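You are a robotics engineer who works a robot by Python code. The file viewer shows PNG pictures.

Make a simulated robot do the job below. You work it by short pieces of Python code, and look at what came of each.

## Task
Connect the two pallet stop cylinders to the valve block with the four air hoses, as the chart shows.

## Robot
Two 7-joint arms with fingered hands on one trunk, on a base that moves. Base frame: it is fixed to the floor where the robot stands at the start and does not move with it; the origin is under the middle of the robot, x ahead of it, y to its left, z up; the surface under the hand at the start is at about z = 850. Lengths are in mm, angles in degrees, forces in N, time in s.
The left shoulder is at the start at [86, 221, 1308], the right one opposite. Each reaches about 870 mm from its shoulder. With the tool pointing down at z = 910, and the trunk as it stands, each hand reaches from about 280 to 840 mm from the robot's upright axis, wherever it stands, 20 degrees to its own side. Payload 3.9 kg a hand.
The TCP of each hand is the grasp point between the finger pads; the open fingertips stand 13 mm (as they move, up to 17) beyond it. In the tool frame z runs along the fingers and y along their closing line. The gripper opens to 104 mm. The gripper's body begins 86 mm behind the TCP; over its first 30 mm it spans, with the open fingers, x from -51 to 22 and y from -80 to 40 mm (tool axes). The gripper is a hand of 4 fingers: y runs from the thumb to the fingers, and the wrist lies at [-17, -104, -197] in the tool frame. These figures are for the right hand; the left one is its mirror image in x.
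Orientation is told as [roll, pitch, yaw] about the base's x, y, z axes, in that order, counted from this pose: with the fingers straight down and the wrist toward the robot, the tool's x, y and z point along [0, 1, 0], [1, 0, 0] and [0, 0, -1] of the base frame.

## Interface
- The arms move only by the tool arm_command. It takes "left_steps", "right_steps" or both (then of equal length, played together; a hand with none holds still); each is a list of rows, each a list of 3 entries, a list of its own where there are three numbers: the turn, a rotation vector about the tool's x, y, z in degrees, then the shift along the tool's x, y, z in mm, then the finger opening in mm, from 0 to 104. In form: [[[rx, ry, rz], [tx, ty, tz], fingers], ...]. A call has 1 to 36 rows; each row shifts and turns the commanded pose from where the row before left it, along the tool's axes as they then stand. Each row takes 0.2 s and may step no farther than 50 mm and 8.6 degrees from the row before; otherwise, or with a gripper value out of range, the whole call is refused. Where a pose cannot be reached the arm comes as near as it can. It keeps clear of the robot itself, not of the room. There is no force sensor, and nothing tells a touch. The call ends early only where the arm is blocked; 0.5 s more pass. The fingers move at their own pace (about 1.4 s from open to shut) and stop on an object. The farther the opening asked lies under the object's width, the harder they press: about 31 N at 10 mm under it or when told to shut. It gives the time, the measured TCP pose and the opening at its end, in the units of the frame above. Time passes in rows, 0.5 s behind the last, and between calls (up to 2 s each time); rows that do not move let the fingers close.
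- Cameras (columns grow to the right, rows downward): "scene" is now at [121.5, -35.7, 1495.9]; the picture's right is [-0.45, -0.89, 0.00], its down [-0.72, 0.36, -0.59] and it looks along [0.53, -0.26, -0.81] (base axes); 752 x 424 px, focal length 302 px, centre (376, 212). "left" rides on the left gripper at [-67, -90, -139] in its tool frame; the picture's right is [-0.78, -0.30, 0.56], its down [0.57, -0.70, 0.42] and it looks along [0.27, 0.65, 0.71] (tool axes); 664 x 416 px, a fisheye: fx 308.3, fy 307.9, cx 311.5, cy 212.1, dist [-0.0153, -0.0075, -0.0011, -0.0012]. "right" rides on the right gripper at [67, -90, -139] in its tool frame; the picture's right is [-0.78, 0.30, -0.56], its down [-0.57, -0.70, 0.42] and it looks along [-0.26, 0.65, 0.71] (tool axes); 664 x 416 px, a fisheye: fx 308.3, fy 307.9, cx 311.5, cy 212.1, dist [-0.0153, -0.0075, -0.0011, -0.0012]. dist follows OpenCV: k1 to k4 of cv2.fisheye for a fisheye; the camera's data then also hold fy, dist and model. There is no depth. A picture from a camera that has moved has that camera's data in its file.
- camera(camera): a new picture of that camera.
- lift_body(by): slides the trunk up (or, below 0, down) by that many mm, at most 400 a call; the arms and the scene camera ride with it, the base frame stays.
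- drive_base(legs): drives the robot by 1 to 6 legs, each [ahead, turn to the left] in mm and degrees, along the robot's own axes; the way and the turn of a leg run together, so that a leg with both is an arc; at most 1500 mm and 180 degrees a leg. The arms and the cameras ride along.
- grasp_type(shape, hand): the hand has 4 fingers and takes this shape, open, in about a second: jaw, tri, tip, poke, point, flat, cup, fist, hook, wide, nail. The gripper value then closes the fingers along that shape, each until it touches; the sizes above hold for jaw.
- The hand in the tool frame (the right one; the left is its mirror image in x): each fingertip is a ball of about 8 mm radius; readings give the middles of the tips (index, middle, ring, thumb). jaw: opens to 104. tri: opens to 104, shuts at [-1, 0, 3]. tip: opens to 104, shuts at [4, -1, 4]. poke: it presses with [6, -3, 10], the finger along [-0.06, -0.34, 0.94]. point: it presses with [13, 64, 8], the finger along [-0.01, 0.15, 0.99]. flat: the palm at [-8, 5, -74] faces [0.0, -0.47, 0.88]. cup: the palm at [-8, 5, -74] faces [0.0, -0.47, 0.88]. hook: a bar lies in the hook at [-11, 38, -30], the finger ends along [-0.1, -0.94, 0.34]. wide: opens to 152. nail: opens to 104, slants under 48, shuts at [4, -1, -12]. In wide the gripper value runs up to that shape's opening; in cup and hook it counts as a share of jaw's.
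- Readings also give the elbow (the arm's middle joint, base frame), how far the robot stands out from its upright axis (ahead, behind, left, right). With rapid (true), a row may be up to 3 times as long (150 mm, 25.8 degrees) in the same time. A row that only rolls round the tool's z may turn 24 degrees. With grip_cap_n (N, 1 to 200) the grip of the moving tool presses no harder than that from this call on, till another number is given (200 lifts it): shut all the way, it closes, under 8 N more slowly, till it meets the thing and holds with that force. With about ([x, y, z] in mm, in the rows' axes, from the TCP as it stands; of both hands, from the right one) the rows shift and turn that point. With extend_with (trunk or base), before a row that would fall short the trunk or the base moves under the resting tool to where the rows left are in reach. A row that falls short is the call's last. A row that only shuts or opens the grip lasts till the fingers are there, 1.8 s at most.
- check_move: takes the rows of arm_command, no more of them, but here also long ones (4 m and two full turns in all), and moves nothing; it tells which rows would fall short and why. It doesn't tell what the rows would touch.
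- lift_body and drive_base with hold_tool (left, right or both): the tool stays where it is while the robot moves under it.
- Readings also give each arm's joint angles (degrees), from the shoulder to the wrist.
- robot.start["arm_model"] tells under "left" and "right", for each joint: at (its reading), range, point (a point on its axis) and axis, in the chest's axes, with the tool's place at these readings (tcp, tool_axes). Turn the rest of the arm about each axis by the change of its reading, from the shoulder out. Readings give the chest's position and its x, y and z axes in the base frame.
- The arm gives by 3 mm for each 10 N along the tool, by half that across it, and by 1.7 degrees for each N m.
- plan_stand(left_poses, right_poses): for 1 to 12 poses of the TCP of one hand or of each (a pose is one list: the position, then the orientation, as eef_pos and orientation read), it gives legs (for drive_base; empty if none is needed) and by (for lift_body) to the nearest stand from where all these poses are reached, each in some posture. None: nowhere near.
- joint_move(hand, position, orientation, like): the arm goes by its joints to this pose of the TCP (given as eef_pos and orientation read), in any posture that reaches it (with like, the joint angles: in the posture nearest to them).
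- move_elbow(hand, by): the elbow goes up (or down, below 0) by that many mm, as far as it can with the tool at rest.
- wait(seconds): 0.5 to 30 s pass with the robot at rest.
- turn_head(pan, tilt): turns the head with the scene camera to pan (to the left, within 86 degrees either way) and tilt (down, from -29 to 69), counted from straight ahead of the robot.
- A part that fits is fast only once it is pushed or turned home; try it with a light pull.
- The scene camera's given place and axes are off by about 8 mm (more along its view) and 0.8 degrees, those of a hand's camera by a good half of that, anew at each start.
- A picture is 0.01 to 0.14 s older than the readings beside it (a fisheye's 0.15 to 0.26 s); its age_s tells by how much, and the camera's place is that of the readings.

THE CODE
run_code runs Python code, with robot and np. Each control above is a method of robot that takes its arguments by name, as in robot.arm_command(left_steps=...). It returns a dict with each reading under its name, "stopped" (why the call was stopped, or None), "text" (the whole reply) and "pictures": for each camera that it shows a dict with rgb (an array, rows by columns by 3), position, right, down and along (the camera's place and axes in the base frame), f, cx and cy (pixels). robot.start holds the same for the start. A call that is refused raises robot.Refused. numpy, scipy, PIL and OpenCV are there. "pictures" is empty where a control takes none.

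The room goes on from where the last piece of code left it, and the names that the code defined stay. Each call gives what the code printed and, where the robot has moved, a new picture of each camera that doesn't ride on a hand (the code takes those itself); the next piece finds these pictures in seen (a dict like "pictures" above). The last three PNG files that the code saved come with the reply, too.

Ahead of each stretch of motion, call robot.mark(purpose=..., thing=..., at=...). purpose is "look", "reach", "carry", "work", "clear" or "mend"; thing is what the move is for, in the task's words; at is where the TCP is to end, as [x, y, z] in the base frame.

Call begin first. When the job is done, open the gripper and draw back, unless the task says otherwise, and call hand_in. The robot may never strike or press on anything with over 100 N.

Request:
begin()

```text
The code runs in /workdir/runs/start0.
time_s: 0.0
left_eef_pos: [503.1, 44.1, 1186.1]
left_orientation: [0.0, 0.0, 0.0]
left_gripper_width: 103.6
left_shape: jaw
left_fingertips: [[-11.9, 58.3, 3.2], [11.1, 60.3, 4.7], [35.1, 60.2, 0.0], [-0.2, -60.1, 0.6]]
left_joint angles: [50.0, 32.8, -38.9, 129.3, 33.5, -115.2, 67.6]
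left_elbow: [315.6, 324.5, 1167.9]
right_eef_pos: [416.5, -366.9, 1131.5]
right_orientation: [0.0, 0.0, 0.0]
right_gripper_width: 103.7
right_shape: jaw
right_fingertips: [[11.6, 58.8, 3.9], [-11.4, 60.4, 3.4], [-35.0, 58.9, -0.3], [0.4, -60.3, 1.1]]
right_joint angles: [5.3, 19.8, 23.3, 143.8, 30.5, -115.2, 4.3]
right_elbow: [126.6, -334.8, 1033.6]
trunk travel left (down, up): [-754.0, 186.0]
robot x, y, heading: [0.6, -6.5, 0.3]
stands out: [581.0, 235.0, 400.0, 420.0]
chest position: [0.3, -0.3, 1300.0]
chest axes: [[1.0, 0.0, -0.0002], [0.0, 1.0, 0.0001], [0.0002, -0.0001, 1.0]]
head pan, tilt: [-26.5, 53.7]
at 0 s; pictures: scene
```

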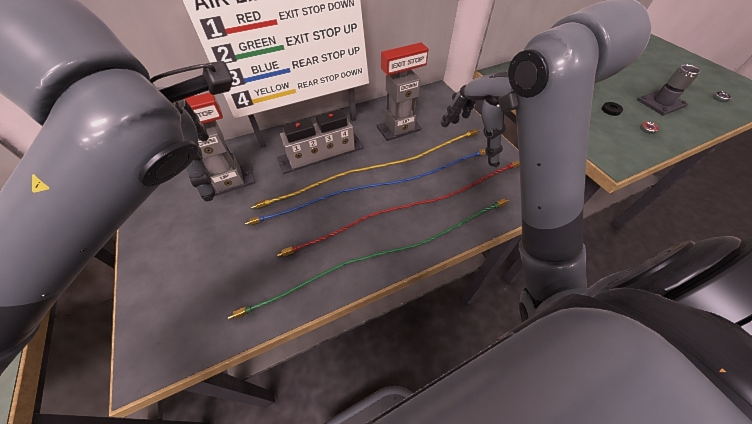

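```python
from PIL import Image
import cv2, json
print(robot.start.keys())
print(robot.start['arm_model'])
def save(p,name,scale=1):
    im=Image.fromarray(p['rgb'])
    if scale!=1: im=im.resize((int(im.width*scale),int(im.height*scale)),Image.LANCZOS)
    im.save(name)
P0={}
for c in ['scene','left','right']:
    r=robot.camera(camera=c)
    P0[c]=r['pictures'][c]
    print({k:v for k,v in P0[c].items() if k!='rgb'})
    save(P0[c],c+'.png',2)
```

```text
dict_keys(['stopped', 'text', 'time_s', 'left_eef_pos', 'left_orientation', 'left_gripper_width', 'left_shape', 'left_fingertips', 'left_joint angles', 'left_elbow', 'right_eef_pos', 'right_orientation', 'right_gripper_width', 'right_shape', 'right_fingertips', 'right_joint angles', 'right_elbow', 'trunk travel left (down, up)', 'robot x, y, heading', 'stands out', 'chest position', 'chest axes', 'head pan, tilt', 'pictures', 'arm_model'])
{'left': {'at': [49.96, 32.77, -38.86, 129.34, 33.51, -115.17, 67.59], 'range': [[-66.0, 170.0], [-23.0, 147.0], [-147.0, 147.0], [2.0, 144.0], [-164.0, 164.0], [-115.0, 115.0], [-172.0, 172.0]], 'point': [[69.8, 153.6, 0.1], [85.5, 221.0, 7.1], [149.5, 259.1, -37.4], [317.6, 326.6, -132.6], [348.6, 231.9, -79.3], [398.6, 61.4, 81.8], [431.7, 61.4, 37.9]], 'axis': [[0.0, -0.9554, -0.2955], [0.6432, -0.2262, 0.7315], [-0.7375, -0.4398, 0.5125], [-0.2434, -0.5349, -0.8091], [-0.0196, 0.8367, -0.5473], [-0.7383, -0.3812, -0.5564], [-0.6018, -0.0001, 0.7986]], 'slides': [False, False, False, False, False, False, False], 'tcp': [503.0, 44.6, -114.7], 'tool_axes': [[-0.0001, 1.0, 0.0], [1.0, 0.0001, 0.0], [0.0, 0.0, -1.0]]}, 'right': {'at': [5.25, 19.76, 23.28, 143.81, 30.5, -115.17, 4.26], 'range': [[-66.0, 170.0], [-23.0, 147.0], [-147.0, 147.0], [2.0, 144.0], [-164.0, 164.0], [-115.0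, 115.0], [-172.0, 172.0]], 'point': [[69.8, -153.5, 0.1], [71.7, -222.9, 0.2], [79.6, -252.2, -81.1], [125.4, -330.7, -264.4], [199.7, -337.7, -179.5], [311.1, -383.6, 27.8], [344.2, -383.6, -16.1]], 'axis': [[0.0, -0.9553, 0.2956], [-0.9958, -0.027, -0.0876], [0.0916, -0.337, -0.9371], [-0.3974, -0.8752, 0.2759], [0.4652, 0.067, 0.8827], [0.0591, -0.9973, 0.0446], [0.6016, -0.0001, -0.7988]], 'slides': [False, False, False, False, False, False, False], 'tcp': [415.5, -366.8, -168.7], 'tool_axes': [[0.0002, 1.0, 0.0001], [1.0, -0.0002, -0.0003], [-0.0003, 0.0001, -1.0]]}}
{'position': array([ 121.5,  -35.7, 1495.9]), 'right': array([-0.4464, -0.8948,  0.    ]), 'down': array([-0.7209,  0.3596, -0.5924]), 'along': array([ 0.5301, -0.2644, -0.8057]), 'f': 302.4, 'cx': 376.0, 'cy': 212.0, 'age_s': 0.027}
{'position': array([ 413.3,  -23.5, 1323.9]), 'right': array([-0.295 , -0.7762, -0.5573]), 'down': array([-0.7012,  0.572 , -0.4255]), 'along': array([ 0.6491,  0.2653, -0.713 ]), 'f': 308.3, 'cx': 311.5, 'cy': 212.1, 'fy': 307.9, 'dist': array([-0.0153, -0.0075, -0.0011, -0.0012]), 'model': 'fisheye', 'age_s': 0.174}
{'position': array([ 326.7, -298.8, 1272.4]), 'right': array([ 0.2963, -0.7756,  0.5574]), 'down': array([-0.7016, -0.5727, -0.424 ]), 'along': array([ 0.648 , -0.2654, -0.7139]), 'f': 308.3, 'cx': 311.5, 'cy': 212.1, 'fy': 307.9, 'dist': array([-0.0153, -0.0075, -0.0011, -0.0012]), 'model': 'fisheye', 'age_s': 0.223}
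at 0 s; pictures: scene.png, left.png, right.png
```

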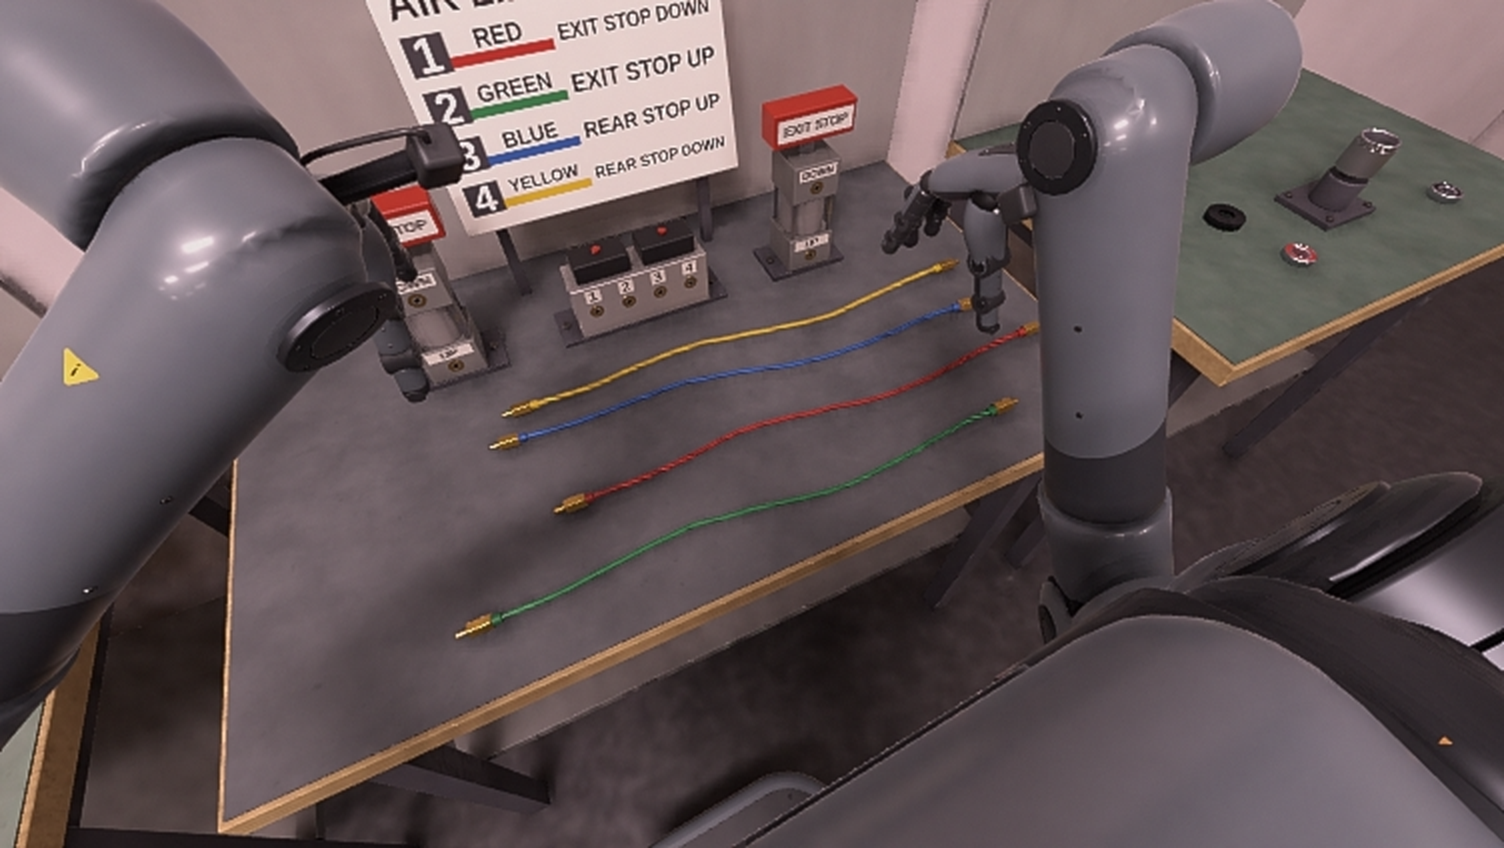

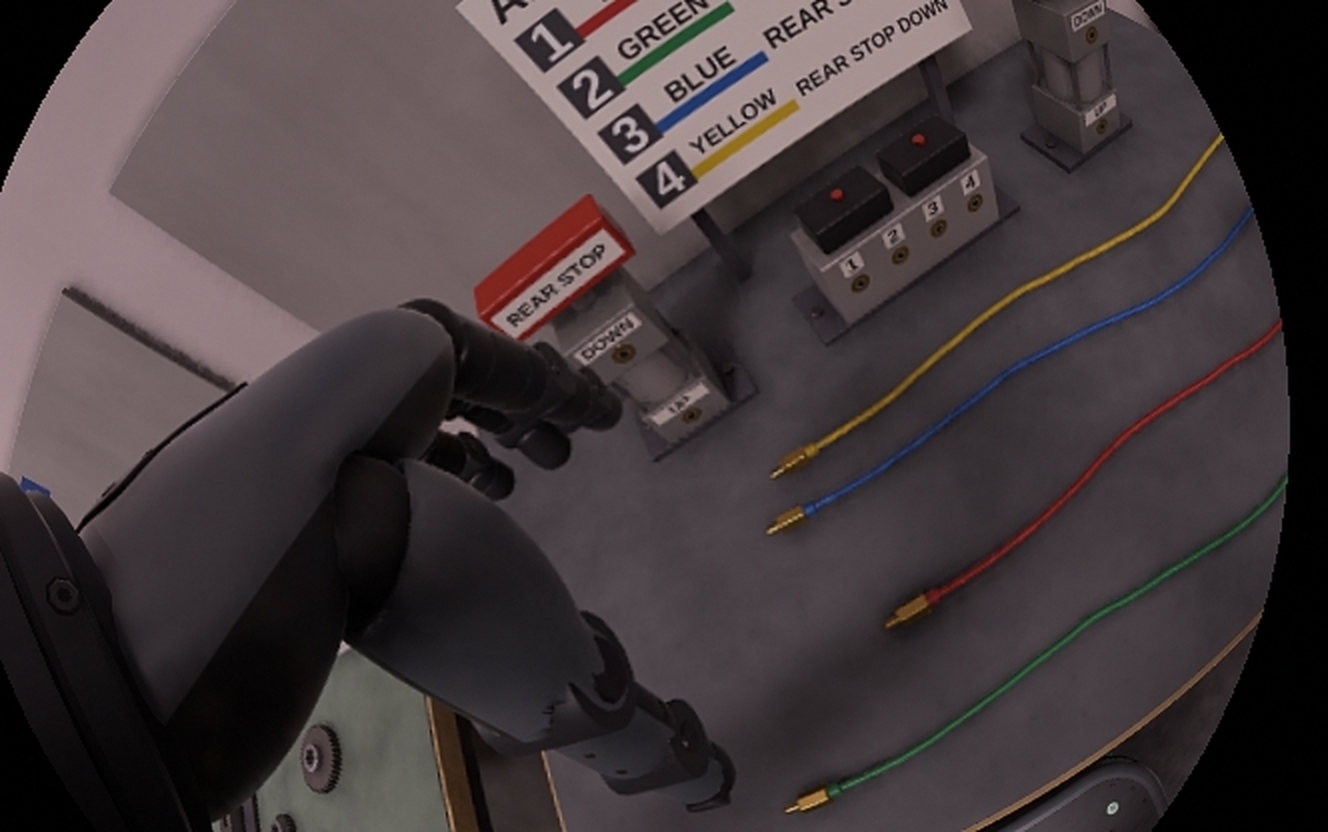

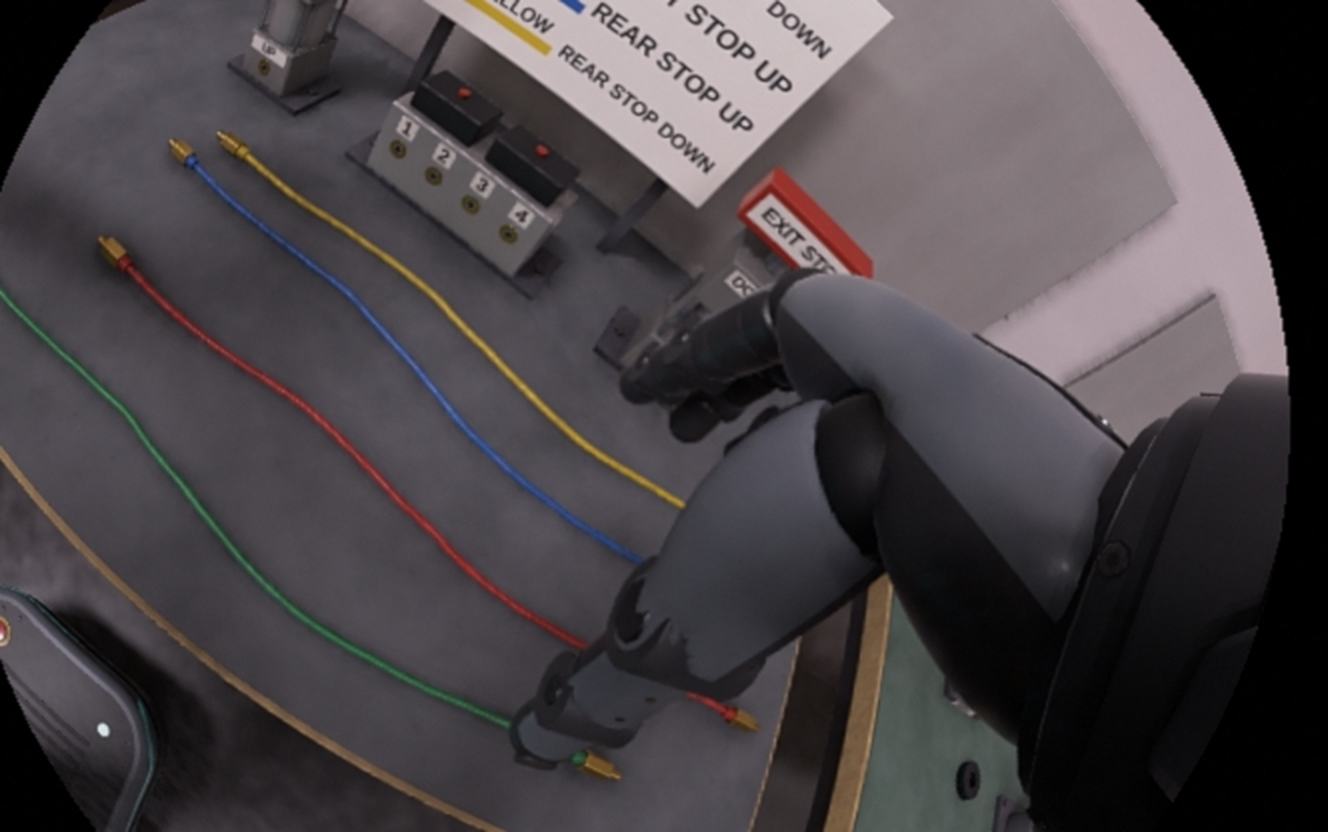

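```python
def ray(p,u,v):
    R=np.array([p['right'],p['down'],p['along']],float)
    if p.get('model')=='fisheye':
        x=(u-p['cx'])/p['f']; y=(v-p['cy'])/p['fy']
        td=np.hypot(x,y); k=p['dist']; t=td
        for _ in range(20):
            t=td/(1+k[0]*t**2+k[1]*t**4+k[2]*t**6+k[3]*t**8)
        s=np.sin(t)/td if td>1e-9 else 1
        d=np.array([x*s,y*s,np.cos(t)])
    else:
        d=np.array([(u-p['cx'])/p['f'],(v-p['cy'])/p['f'],1.0])
    d=R.T@d
    return np.array(p['position'],float), d/np.linalg.norm(d)
def proj(p,X):
    R=np.array([p['right'],p['down'],p['along']],float)
    X=np.asarray(X,float)
    c=(X-np.array(p['position']))@R.T
    if p.get('model')=='fisheye':
        r=np.hypot(c[...,0],c[...,1]); t=np.arctan2(r,c[...,2]); k=p['dist']
        td=t*(1+k[0]*t**2+k[1]*t**4+k[2]*t**6+k[3]*t**8)
        return np.stack([p['cx']+p['f']*td*c[...,0]/r, p['cy']+p['fy']*td*c[...,1]/r],-1)
    return np.stack([p['cx']+p['f']*c[...,0]/c[...,2],p['cy']+p['f']*c[...,1]/c[...,2]],-1)
def onz(p,u,v,z):
    o,d=ray(p,u,v); return o+d*(z-o[2])/d[2]
def tri(obs):
    A=np.zeros((3,3));b=np.zeros(3);rs=[]
    for p,u,v in obs:
        o,d=ray(p,u,v);M=np.eye(3)-np.outer(d,d);A+=M;b+=M@o;rs.append((o,M))
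    X=np.linalg.solve(A,b)
    return X,[round(float(np.linalg.norm(M@(X-o))),1) for o,M in rs]
def crop(p,box,name,s=6,gain=1.5,grid=True):
    from PIL import ImageDraw
    x0,y0,x1,y1=box
    a=np.clip(p['rgb'].astype(float)*gain,0,255).astype(np.uint8)
    im=Image.fromarray(a).crop(box).resize(((x1-x0)*s,(y1-y0)*s),Image.BICUBIC)
    if grid:
        d=ImageDraw.Draw(im)
        for x in range((x0//10+1)*10,x1,10):
            d.line([((x-x0+.5)*s,0),((x-x0+.5)*s,8)],fill=(255,255,0)); 
            if x%20==0:d.text(((x-x0+.5)*s-8,10),str(x),fill=(255,255,0))
        for y in range((y0//10+1)*10,y1,10):
            d.line([(0,(y-y0+.5)*s),(8,(y-y0+.5)*s)],fill=(255,255,0)); 
            if y%20==0:d.text((10,(y-y0+.5)*s-5),str(y),fill=(255,255,0))
    if name: im.save(name)
    return im
np.set_printoptions(precision=1,suppress=True)
S,L,Rr=P0['scene'],P0['left'],P0['right']
pts={'v1':[(S,597,311),(L,860,283),(Rr,398,149)],'v2':[(S,628,301),(L,900,255),(Rr,433,176)],'v3':[(S,659,291),(L,938,228),(Rr,471,204)],'v4':[(S,690,282),(L,975,203),(Rr,509,234)],
'rearup':[(S,456,365),(L,692,413),(Rr,264,68)],'reardown':[(S,417,300),(L,624,353)],'exitup':[(S,810,254),(L,1101,127)],'exitdown':[(S,816,187),(L,1091,35)],
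'ytipL':[(S,503,415),(L,771,475),(Rr,219,134)],'btipL':[(S,489,448),(L,767,532),(Rr,170,141)],'rtipL':[(S,555,512),(L,887,627),(Rr,100,238)],'gtipL':[(S,456,636),(L,785,811)],'gtipR':[(S,1017,401),(Rr,621,777)]}
for k,o in pts.items():
    print(k,*tri([(p,u/2-.25,v/2-.25) for p,u,v in o]))
crop(S,(180,40,450,230),'a.png',5)
crop(L,(360,190,520,420),'b.png',5,2)
crop(Rr,(30,10,300,160),'c.png',5,2)
```

```text
v1 [ 768.4 -122.4  909.3] [8.2, 6.3, 2.8]
v2 [ 765.8 -167.5  910.6] [9.0, 6.2, 3.5]
v3 [ 764.2 -213.2  911.5] [9.3, 6.6, 3.5]
v4 [ 760.6 -258.8  912.8] [9.4, 6.7, 3.5]
rearup [780.1  74.  886.5] [7.2, 6.1, 2.0]
reardown [ 709.3   60.5 1058.6] [5.0, 5.0]
exitup [ 741.5 -438.6  912.6] [8.7, 8.7]
exitdown [ 744.  -441.6 1019.6] [9.1, 9.1]
ytipL [689.7  40.5 863.7] [6.0, 6.0, 2.8]
btipL [644.6  67.3 865.6] [5.7, 6.0, 3.1]
rtipL [519.9  18.1 869.1] [3.7, 5.9, 4.3]
gtipL [423.3 144.9 879.3] [2.0, 2.0]
gtipR [ 395.1 -534.2  909.1] [3.5, 3.5]
at 0 s; pictures: a.png, b.png, c.png
```

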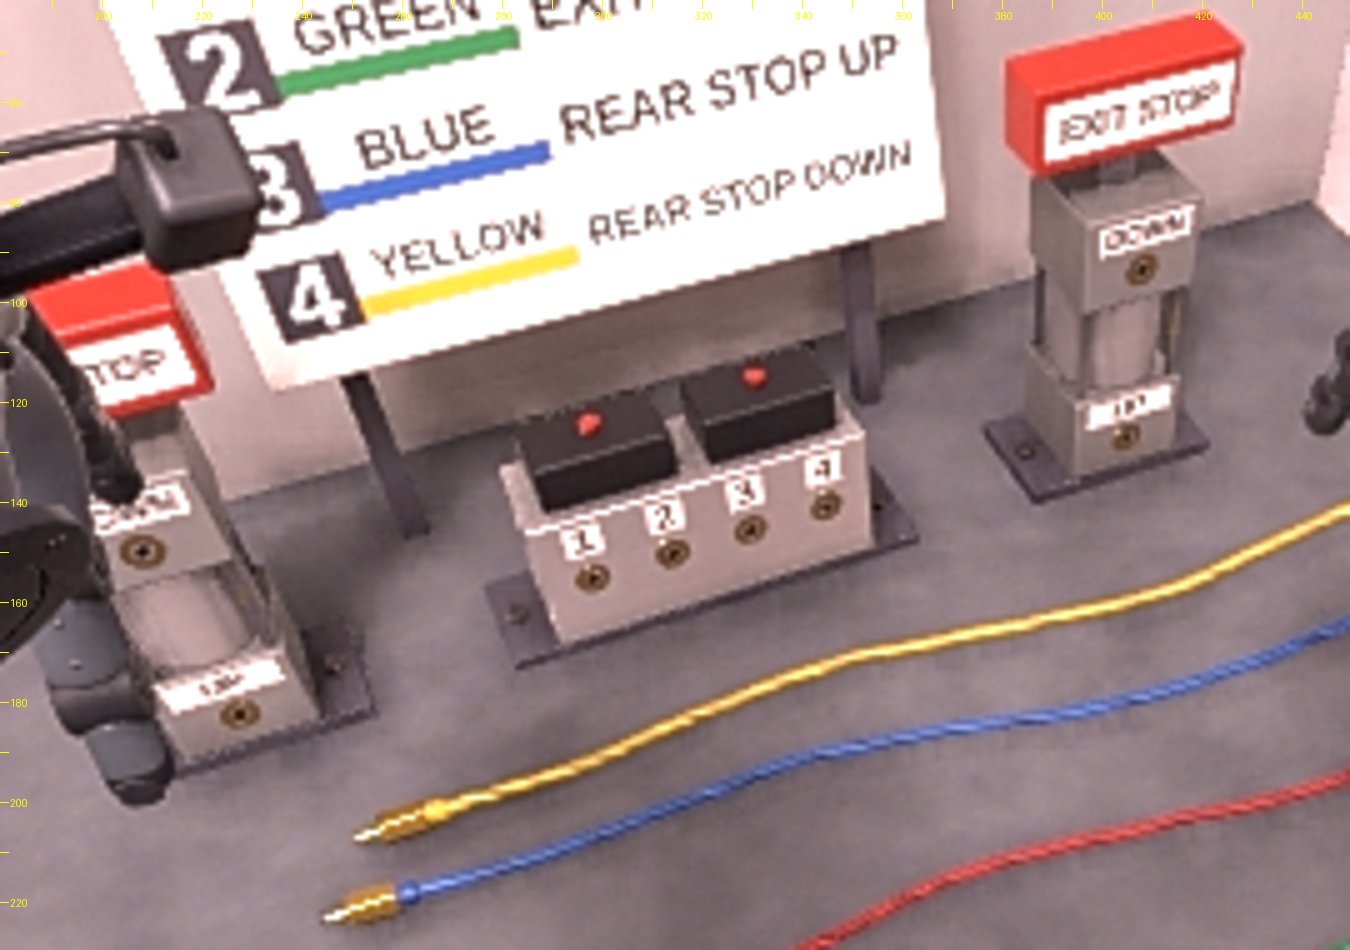

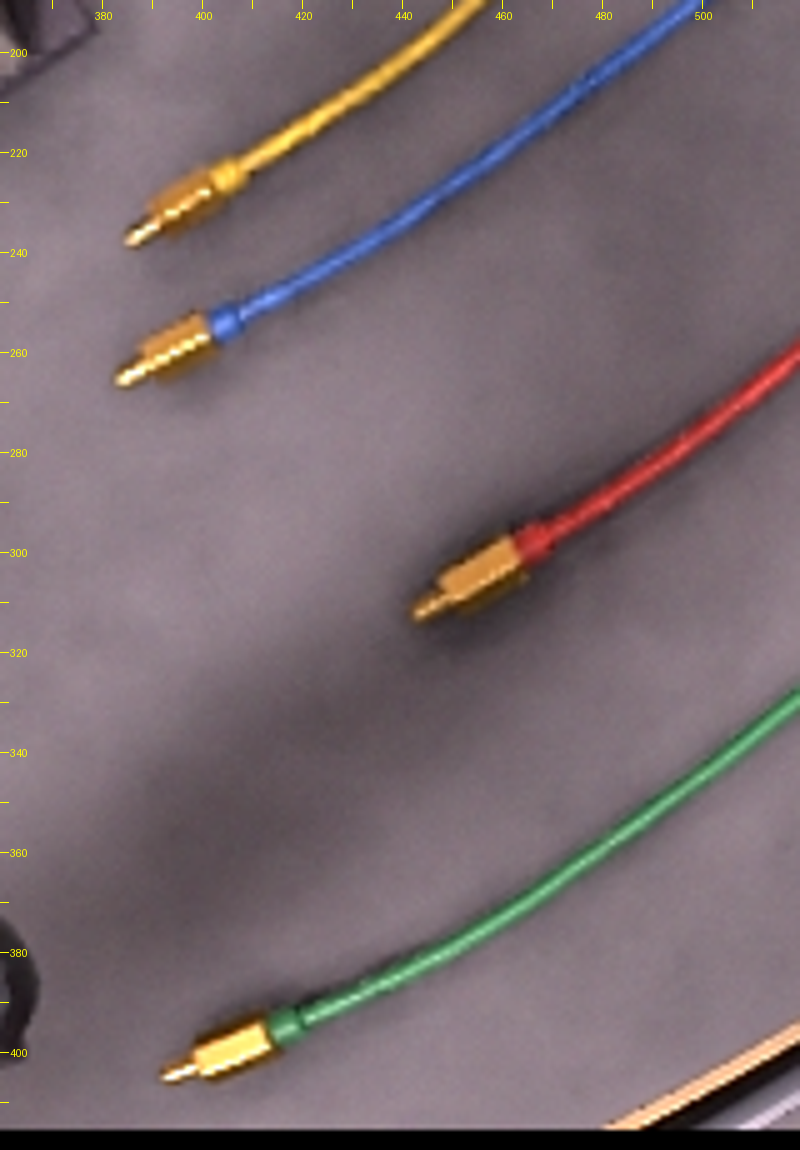

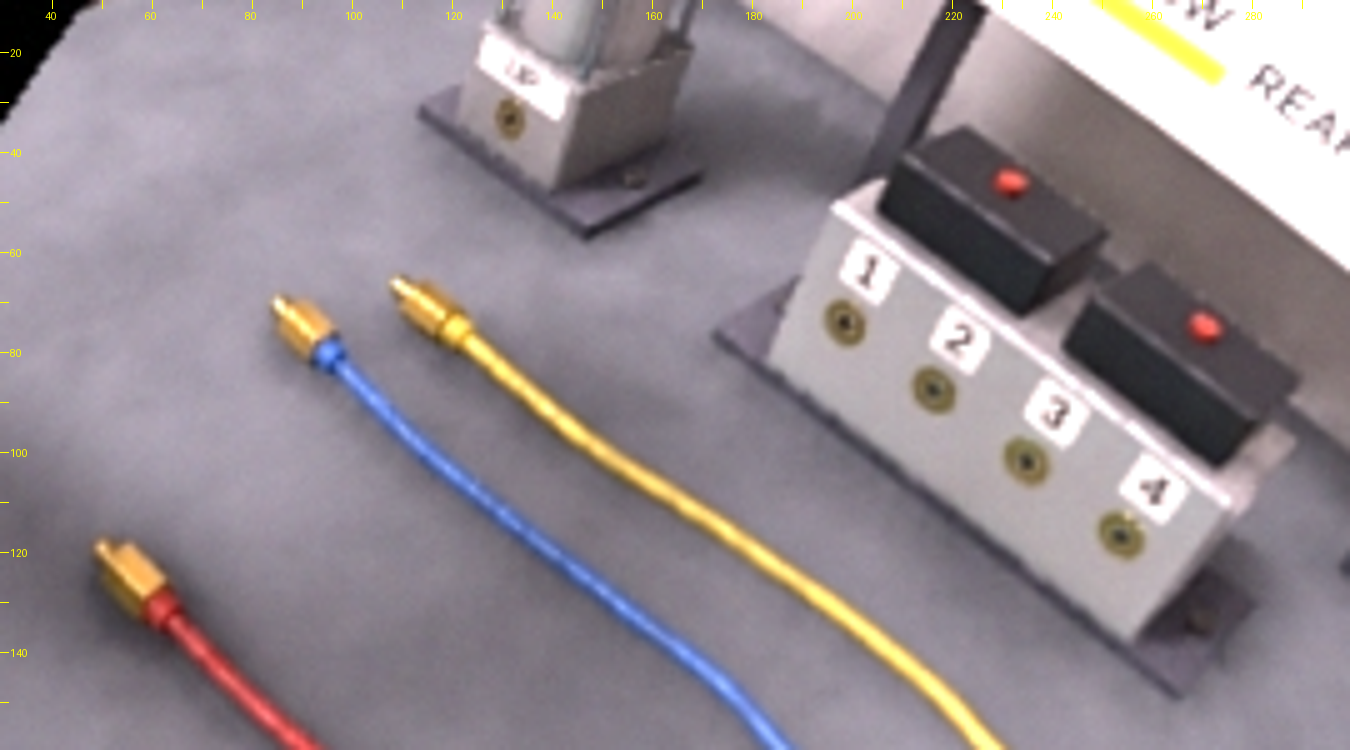

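```python
crop(L,(230,60,520,250),'a.png',5,2)
crop(L,(490,0,610,110),'b.png',8,2)
crop(Rr,(240,280,420,416),'c.png',7,2)
```

```text
at 0 s; pictures: a.png, b.png, c.png
```

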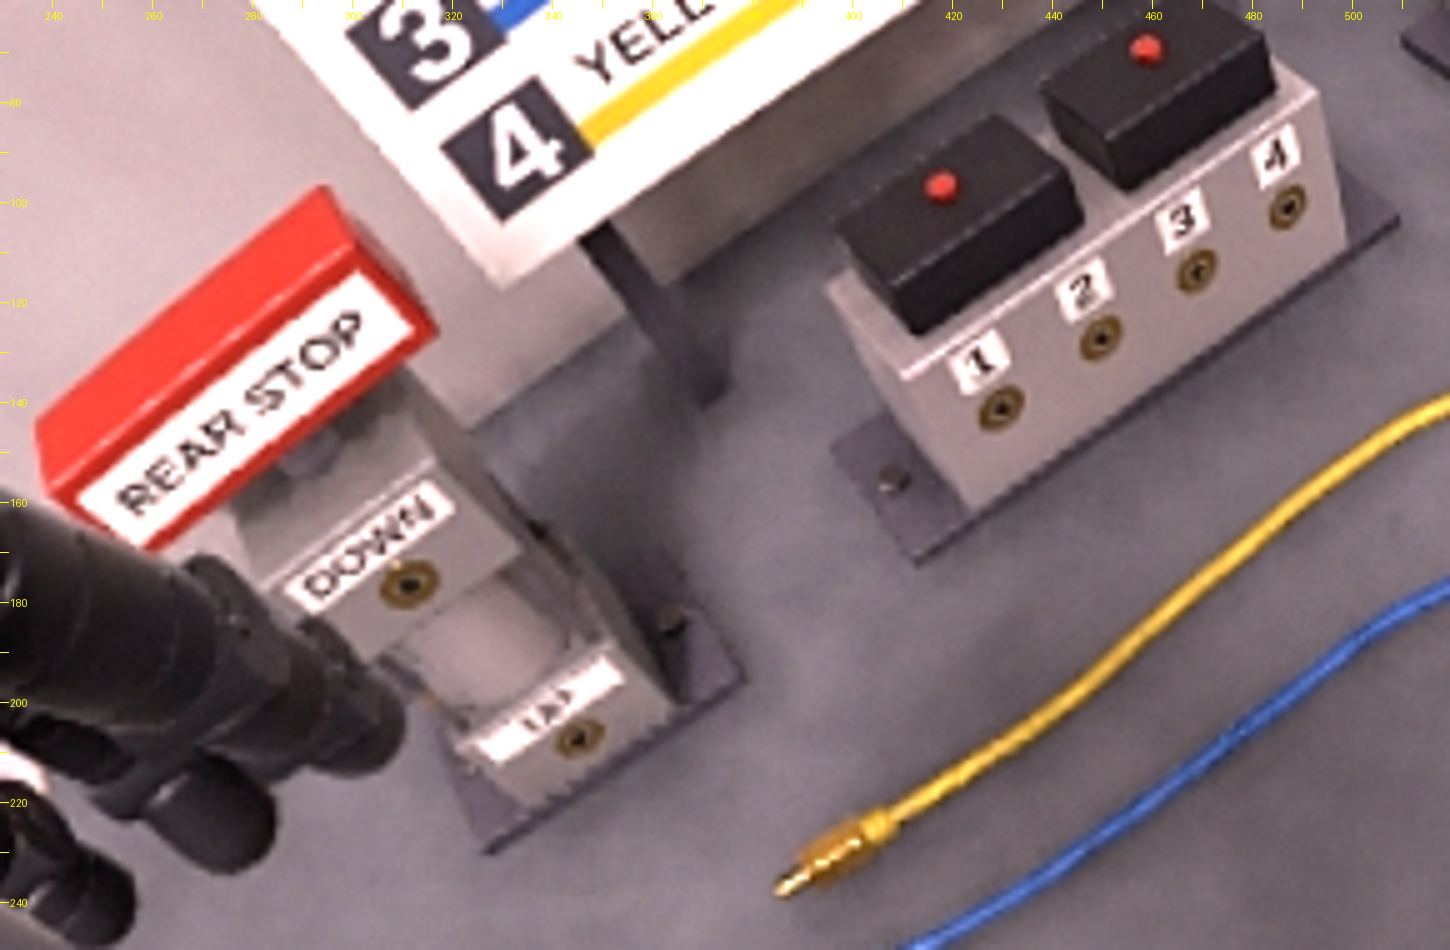

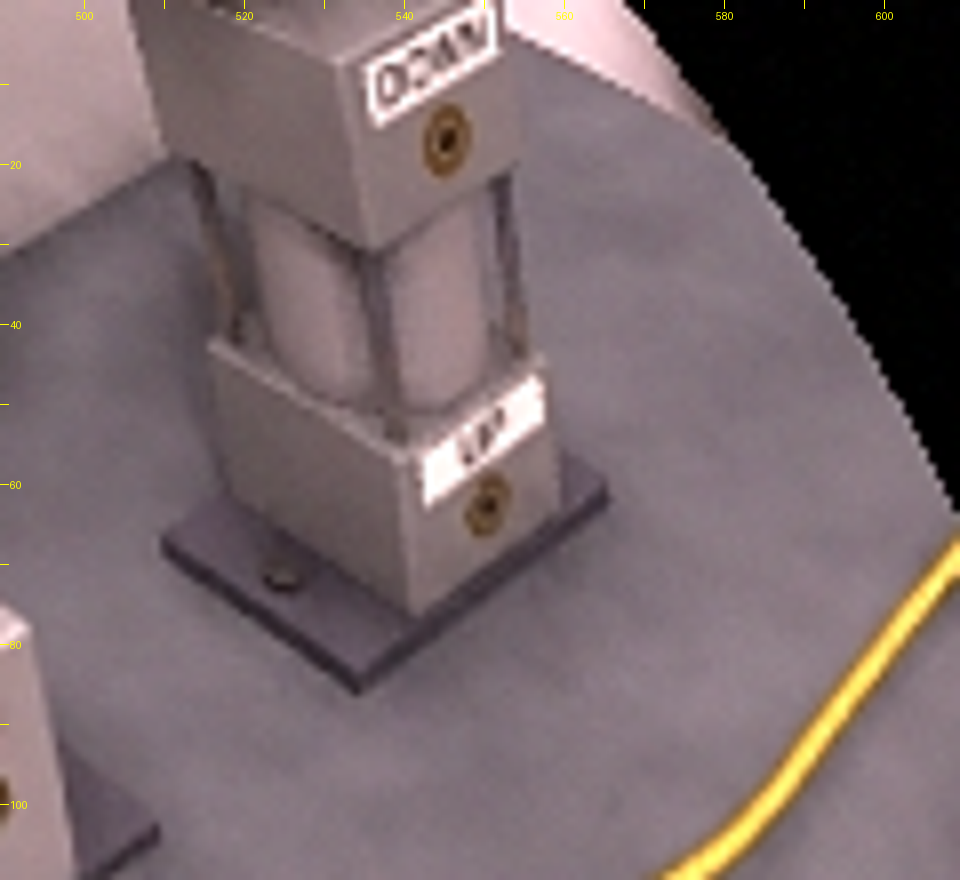

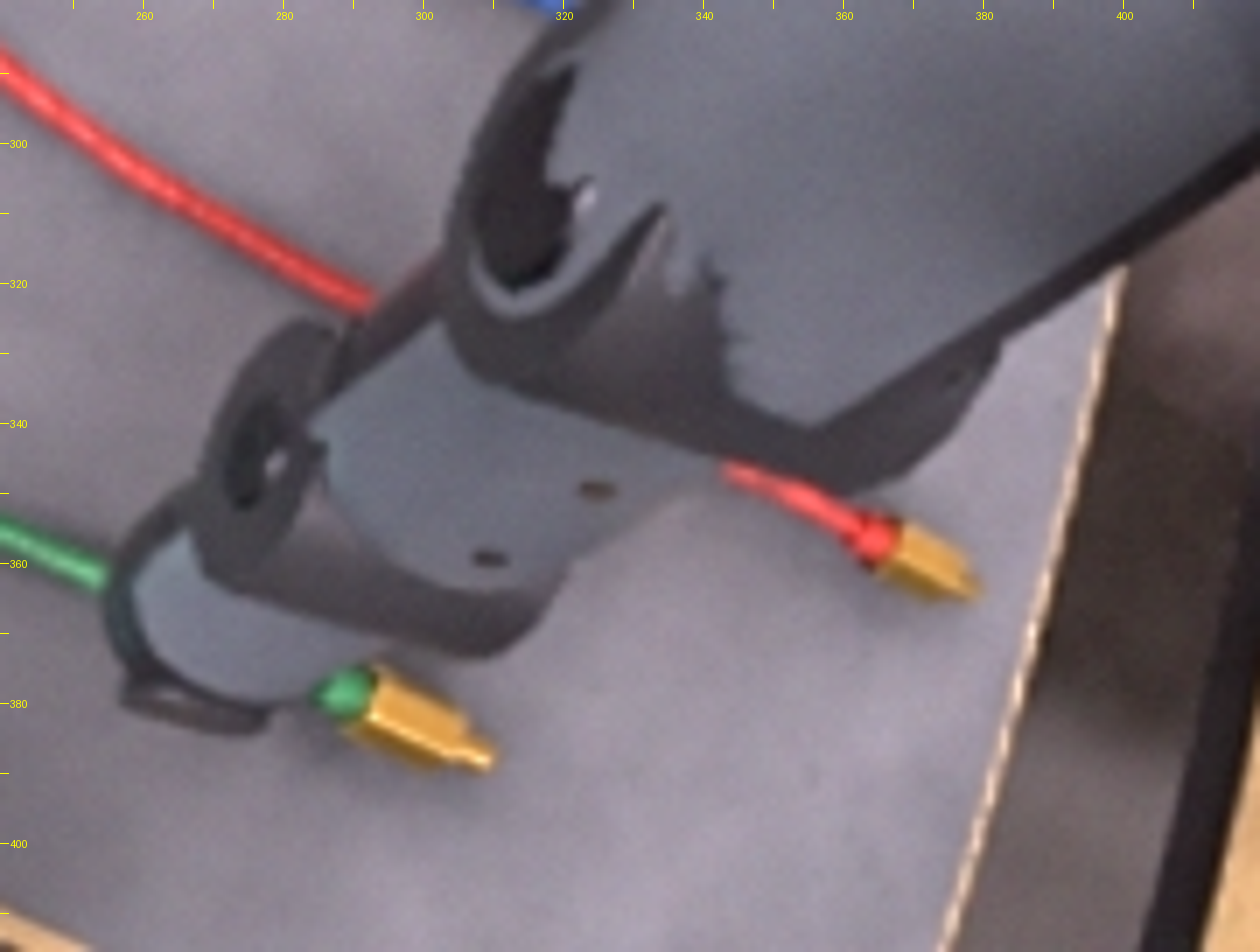

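```python
crop(S,(440,110,540,220),'a.png',9,1.5)
crop(S,(215,190,315,330),'b.png',8,1.5)
crop(Rr,(280,70,460,230),'c.png',6,2)
```

```text
at 0 s; pictures: a.png, b.png, c.png
```

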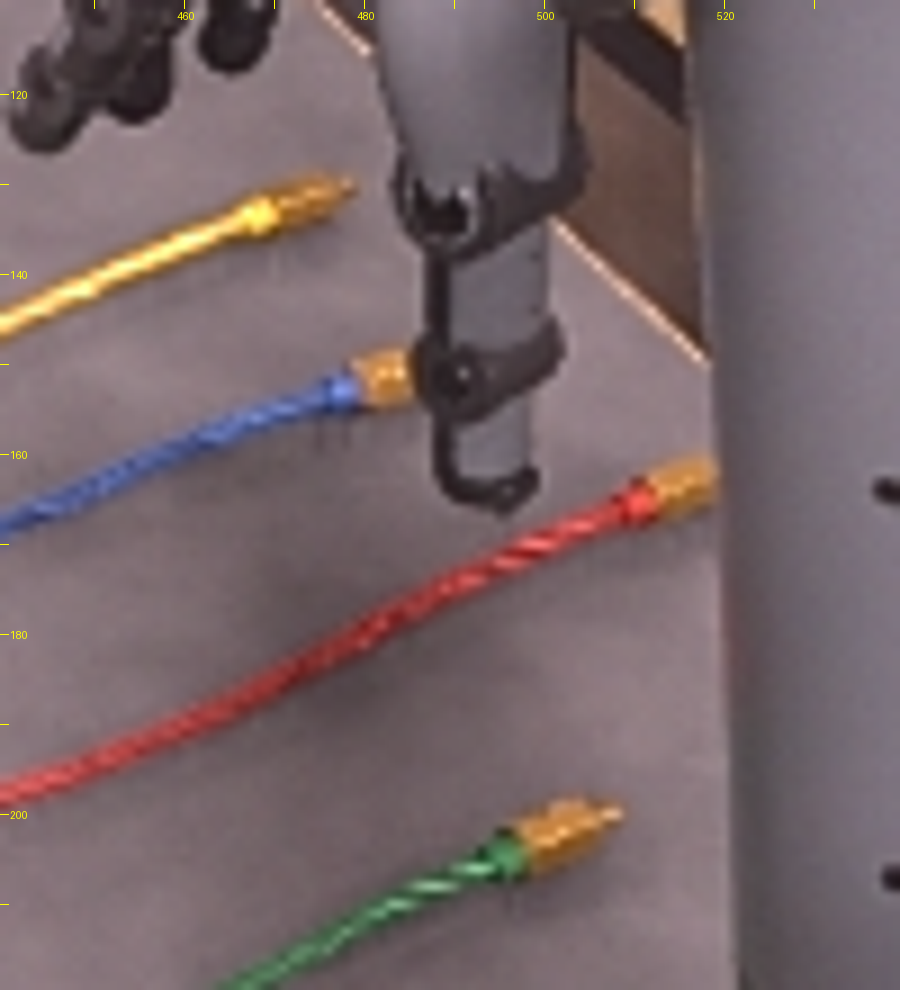

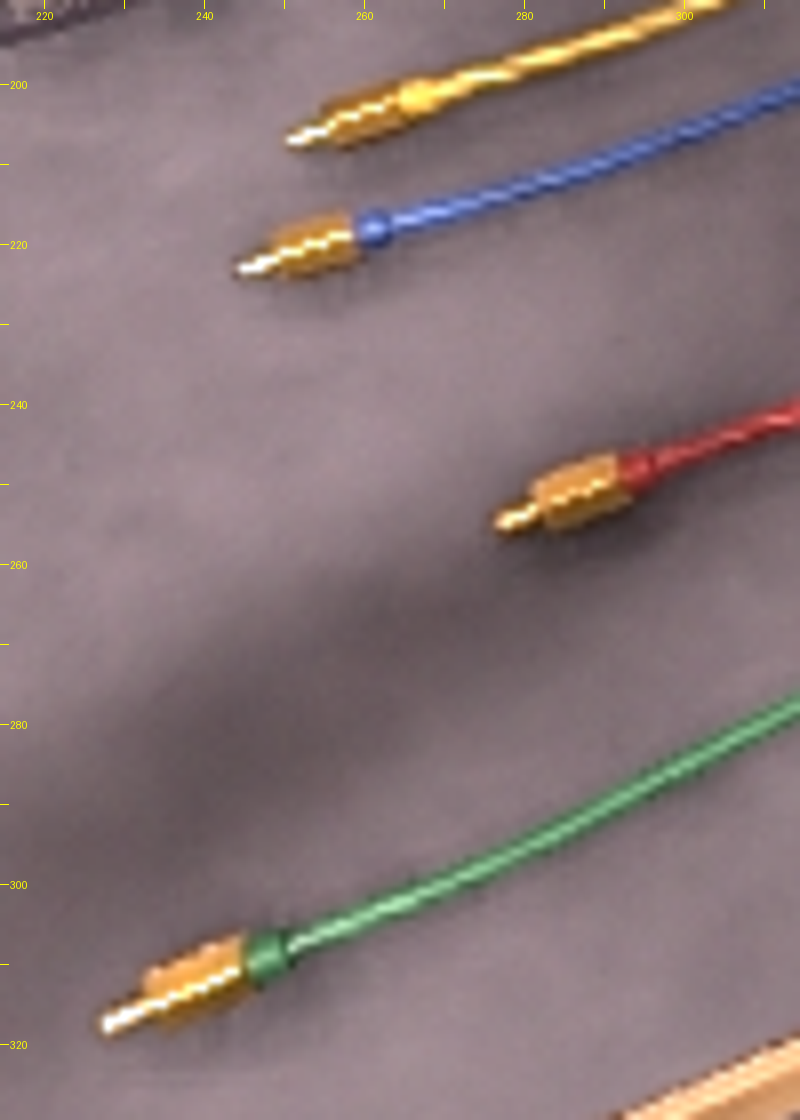

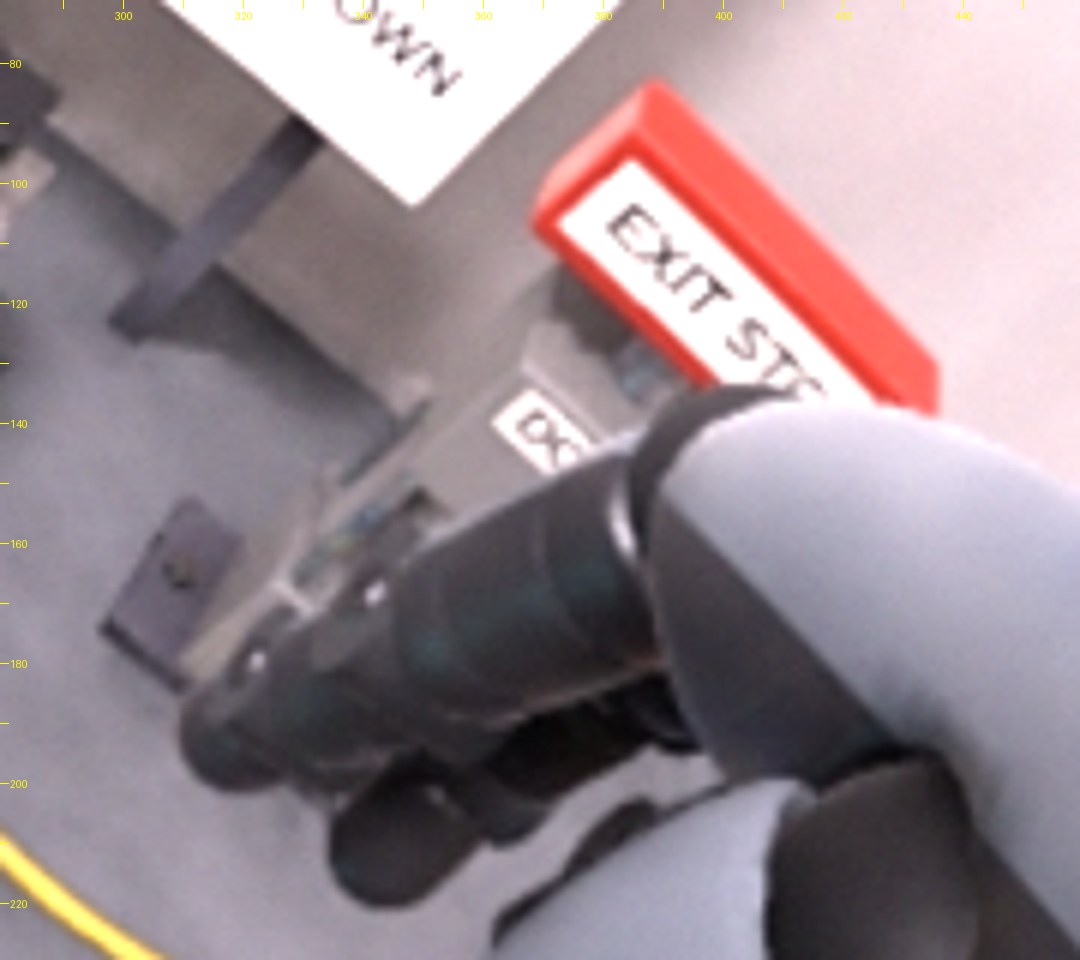

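```python
from scipy.spatial.transform import Rotation as Ro
from scipy.optimize import least_squares
R0=np.array([[0,1,0],[1,0,0],[0,0,-1]],float).T
def Rtool(o): return Ro.from_euler('xyz',o,degrees=True).as_matrix()@R0
def ori(R): return Ro.from_matrix(R@R0.T).as_euler('xyz',degrees=True)
for c in P0: P0[c]['cam']=c
CAL={c:np.zeros(6) for c in ['scene','left','right']}
def cor(p,e=None):
    e=CAL[p['cam']] if e is None else e
    R=np.array([p['right'],p['down'],p['along']],float).T
    U,_,Vt=np.linalg.svd(R);R=U@Vt
    q=dict(p); q['position']=np.array(p['position'])+R@e[:3]
    R2=R@Ro.from_rotvec(np.radians(e[3:])).as_matrix()
    q['right'],q['down'],q['along']=R2.T
    return q
OBS=[]
def add(p,box,s,d,sig=0.4):
    for k,(X,Y) in d.items(): OBS.append((p,k,box[0]+X/s-.5,box[1]+Y/s-.5,sig))
add(S,(180,40),5,dict(v1=(592,577),v2=(672,552),v3=(750,529),v4=(825,506),ru=(240,714),rd=(143,552),eu=(1125,436),ed=(1141,269),b1=(589,423),b2=(755,376)),0.3)
add(S,(180,40),5,dict(cBL=(275,390),cBR=(944,217),vpFL=(520,668),vpFR=(918,541),vtFL=(524,527),vtFR=(862,430),rpFR=(375,714),epFL=(1037,501),epFR=(1209,445),epBL=(985,432),rred=(213,388),ered=(1033,175)),0.6)
add(L,(230,60),5,dict(v1=(1001,409),v2=(1101,339),v3=(1196,272),v4=(1287,207),ru=(579,738),rd=(409,585),b1=(941,186),b2=(1146,49)),0.3)
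add(L,(230,60),5,dict(cBL=(503,290),vpFL=(918,567),vpFR=(1399,222),vtFL=(903,375),vtFR=(1316,92),rpFR=(746,683),rpFL=(487,855),rred=(438,332)),0.6)
add(L,(490,0),8,dict(ed=(447,140),eu=(488,505)),0.3)
add(L,(490,0),8,dict(epFL=(358,694),epFR=(607,499),epBL=(162,548)),0.6)
add(Rr,(30,10),5,dict(v1=(845,323),v2=(934,390),v3=(1026,461),v4=(1121,536),ru=(510,119),b1=(1011,183),b2=(1205,326)),0.3)
add(Rr,(30,10),5,dict(vpFL=(713,337),vpFR=(1180,697),vtFL=(835,205),vtFR=(1232,503),rpFL=(419,114),rpFR=(587,239)),0.6)
add(Rr,(280,70),6,dict(cBR=(413,207),ered=(532,218)),0.6)
add(S,(215,190),8,dict(cYL=(420,97),tYL=(288,141),cBL_=(373,229),tBL=(236,270),cRL=(636,467),tRL=(495,524),cGL=(267,957),tGL=(101,1026)),0.5)
add(L,(360,190),5,dict(cYL=(227,177),tYL=(125,243),cBL_=(226,323),tBL=(116,383),cRL=(533,542),tRL=(414,616),cGL=(286,1026),tGL=(162,1078)),0.5)
add(Rr,(30,10),5,dict(cYL=(456,328),tYL=(394,281),cBL_=(328,353),tBL=(277,300),cRL=(161,607),tRL=(99,544)),0.5)
add(S,(440,110),9,dict(cYR=(258,217),tYR=(355,185),cBR_=(343,390),cRR=(636,502),cGR=(505,858),tGR=(622,811)),0.5)
add(Rr,(240,280),7,dict(cRR=(877,538),tRR=(980,590),cGR=(349,691),tGR=(494,760)),0.5)
st=robot.start
def tips(r,h): return np.array(r[h+'_eef_pos'])+np.array(r[h+'_fingertips'])@Rtool(r[h+'_orientation']).T
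KN=[]
def addk(p,box,s,X,uv,sig=1.0): KN.append((p,np.array(X),box[0]+uv[0]/s-.5,box[1]+uv[1]/s-.5,sig))
tr,tl=tips(st,'right'),tips(st,'left')
for i,uv in enumerate([(46,118),(135,90),(233,38)]): addk(S,(440,110),9,tr[i],uv,1)
for i,uv in enumerate([(235,735),(388,850)]): addk(Rr,(280,70),6,tr[i],uv,2)
for i,uv in enumerate([(350,720),(220,818)]): addk(L,(230,60),5,tl[i],uv,2)
PT={}
def bundle(extra=None,verbose=True):
    names=sorted({o[1] for o in OBS})
    for n in names:
        if n not in PT:
            ob=[(cor(p),u,v) for p,k,u,v,s in OBS if k==n]
            PT[n]=tri(ob)[0] if len(ob)>1 else onz(*ob[0],860)
    cams=['scene','left','right']
    x0=np.concatenate([CAL[c] for c in cams]+[PT[n] for n in names])
    def f(x):
        E={c:x[6*i:6*i+6] for i,c in enumerate(cams)}
        Pn={n:x[18+3*i:21+3*i] for i,n in enumerate(names)}
        cache={}
        def cp(p):
            if id(p) not in cache: cache[id(p)]=cor(p,E[p['cam']])
            return cache[id(p)]
        r=[(proj(cp(p),Pn[k])-[u,v])/s for p,k,u,v,s in OBS]
        r+=[(proj(cp(p),X)-[u,v])/s for p,X,u,v,s in KN]
        r+=[E['scene']/[5,5,8,.5,.5,.5],E['left']/[3,3,4,.35,.35,.35],E['right']/[3,3,4,.35,.35,.35]]
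        if extra: r.append(np.array(extra(Pn)))
        return np.concatenate(r)
    sol=least_squares(f,x0,loss='soft_l1',f_scale=2)
    x=sol.x
    for i,c in enumerate(cams): CAL[c]=x[6*i:6*i+6]
    for i,n in enumerate(names): PT[n]=x[18+3*i:21+3*i]
    if verbose:
        print('cost',sol.cost,len(sol.fun))
        for c in cams: print(c,np.round(CAL[c],2).tolist())
        for j,(p,k,u,v,s) in enumerate(OBS):
            e=sol.fun[2*j:2*j+2]
            if np.abs(e).max()>2.5: print('res',p['cam'],k,e*s)
        print('known',sol.fun[2*len(OBS):2*len(OBS)+2*len(KN)])
    return sol
def extra(P):
    pl=['cYL','tYL','cBL_','tBL','cRL','tRL','cGL','tGL','cYR','tYR','cBR_','cRR','cGR','tGR','tRR']
    zm=np.mean([P[k][2] for k in pl])
    r=[(P[k][2]-zm)/0.7 for k in pl]+[(zm-857)/5]
    r+=[(P['v1'][2]-P[k][2])/.2 for k in ['v2','v3','v4']]
    r+=[(P['ru'][2]-P['eu'][2])/.3,(P['rd'][2]-P['ed'][2])/.3]
    r+=list((P['ru'][:2]-P['rd'][:2])/.3)+list((P['eu'][:2]-P['ed'][:2])/.3)
    r+=[(P[k][2]-(zm-7))/1.5 for k in ['vpFL','vpFR','rpFR','rpFL','epFL','epFR','epBL']]
    return r
sol=bundle(extra)
for k in PT: print(k,PT[k])
```

```text
cost 24.084740803472897 244
scene [0.01, 4.23, 14.29, -0.45, 0.11, 0.66]
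left [-0.62, -6.29, 5.49, -0.08, 0.14, 0.25]
right [2.2, 3.23, 0.91, 0.06, -0.11, -0.17]
known [-0.2  1.  -0.2 -0.3  0.2  0.6  0.3  0.3  0.4 -0.7 -0.2 -0.1  0.5 -0.8]
b1 [ 800.2 -148.3  976.5]
b2 [ 795.3 -239.6  977.6]
cBL [876.1  -8.2 994.6]
cBL_ [641.9  24.8 861.4]
cBR [ 861.1 -386.6  994.2]
cBR_ [ 581.2 -603.2  861.2]
cGL [429.3 107.3 861.1]
cGR [ 406.9 -524.2  861.2]
cRL [522.5 -22.4 861.6]
cRR [ 497.2 -653.2  861.2]
cYL [687.6  -1.5 861.5]
cYR [ 663.4 -631.4  861.2]
ed [ 757.7 -456.7  998. ]
epBL [ 838.4 -400.3  854.1]
epFL [ 760.9 -396.3  854.2]
epFR [ 758.  -519.6  854.1]
ered [ 776.9 -398.1 1059.2]
eu [ 757.7 -456.6  885. ]
rd [777.5  71.3 998. ]
rpFL [782.1 133.2 854. ]
rpFR [776.9  10.3 854.1]
rred [ 781.5   10.8 1065.3]
ru [777.5  71.3 885. ]
tBL [646.5  66.3 861.1]
tGL [430.6 148.9 861.1]
tGR [ 405.2 -564.3  861.2]
tRL [523.7  18.9 861.2]
tRR [ 496.3 -693.   861.2]
tYL [689.3  40.3 861.1]
tYR [ 661.5 -671.7  861.2]
v1 [ 770.7 -124.1  902.2]
v2 [ 769.  -169.9  902.2]
v3 [ 767.2 -215.6  902.2]
v4 [ 765.5 -261.7  902.2]
vpFL [773.  -69.8 854.1]
vpFR [ 764.8 -316.9  854.3]
vtFL [773.9 -98.4 943.2]
vtFR [ 765.3 -287.2  944.2]
at 0 s; pictures: none, as the robot has not moved
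```

```python
robot.mark(purpose='reach',thing='air hose plugs (pinch shape)',at=[503,44,1186])
r=robot.grasp_type(shape='tip',hand='left')
print(r['text'])
def pic(c):
    p=robot.camera(camera=c)['pictures'][c]; p['cam']=c; return p
l1=pic('left'); s1=pic('scene')
crop(l1,(0,0,664,416),'a.png',2,2)
```

```text
time_s: 0.9
left_eef_pos: [503.0, 44.1, 1186.1]
left_orientation: [0.0, 0.0, 0.0]
left_gripper_width: 98.3
left_shape: tip
left_fingertips: [[-11.7, 58.3, 3.4], [11.0, -3.5, -40.6], [29.7, -8.1, -50.1], [-0.2, -60.1, 0.6]]
left_joint angles: [50.0, 32.8, -38.9, 129.3, 33.5, -115.2, 67.6]
left_elbow: [315.6, 324.5, 1167.9]
right_eef_pos: [416.4, -366.9, 1131.5]
right_orientation: [0.0, 0.0, 0.0]
right_gripper_width: 103.7
right_shape: jaw
right_fingertips: [[11.6, 58.8, 3.9], [-11.4, 60.4, 3.4], [-35.0, 58.9, -0.3], [0.4, -60.3, 1.1]]
right_joint angles: [5.3, 19.8, 23.3, 143.8, 30.5, -115.2, 4.3]
right_elbow: [126.6, -334.8, 1033.6]
trunk travel left (down, up): [-754.0, 186.0]
robot x, y, heading: [0.6, -6.5, 0.3]
stands out: [571.0, 235.0, 400.0, 420.0]
chest position: [0.2, -0.3, 1300.0]
chest axes: [[1.0, 0.0, -0.0001], [0.0, 1.0, 0.0001], [0.0001, -0.0001, 1.0]]
head pan, tilt: [-26.5, 53.7]
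at 1 s; pictures: scene, a.png
```

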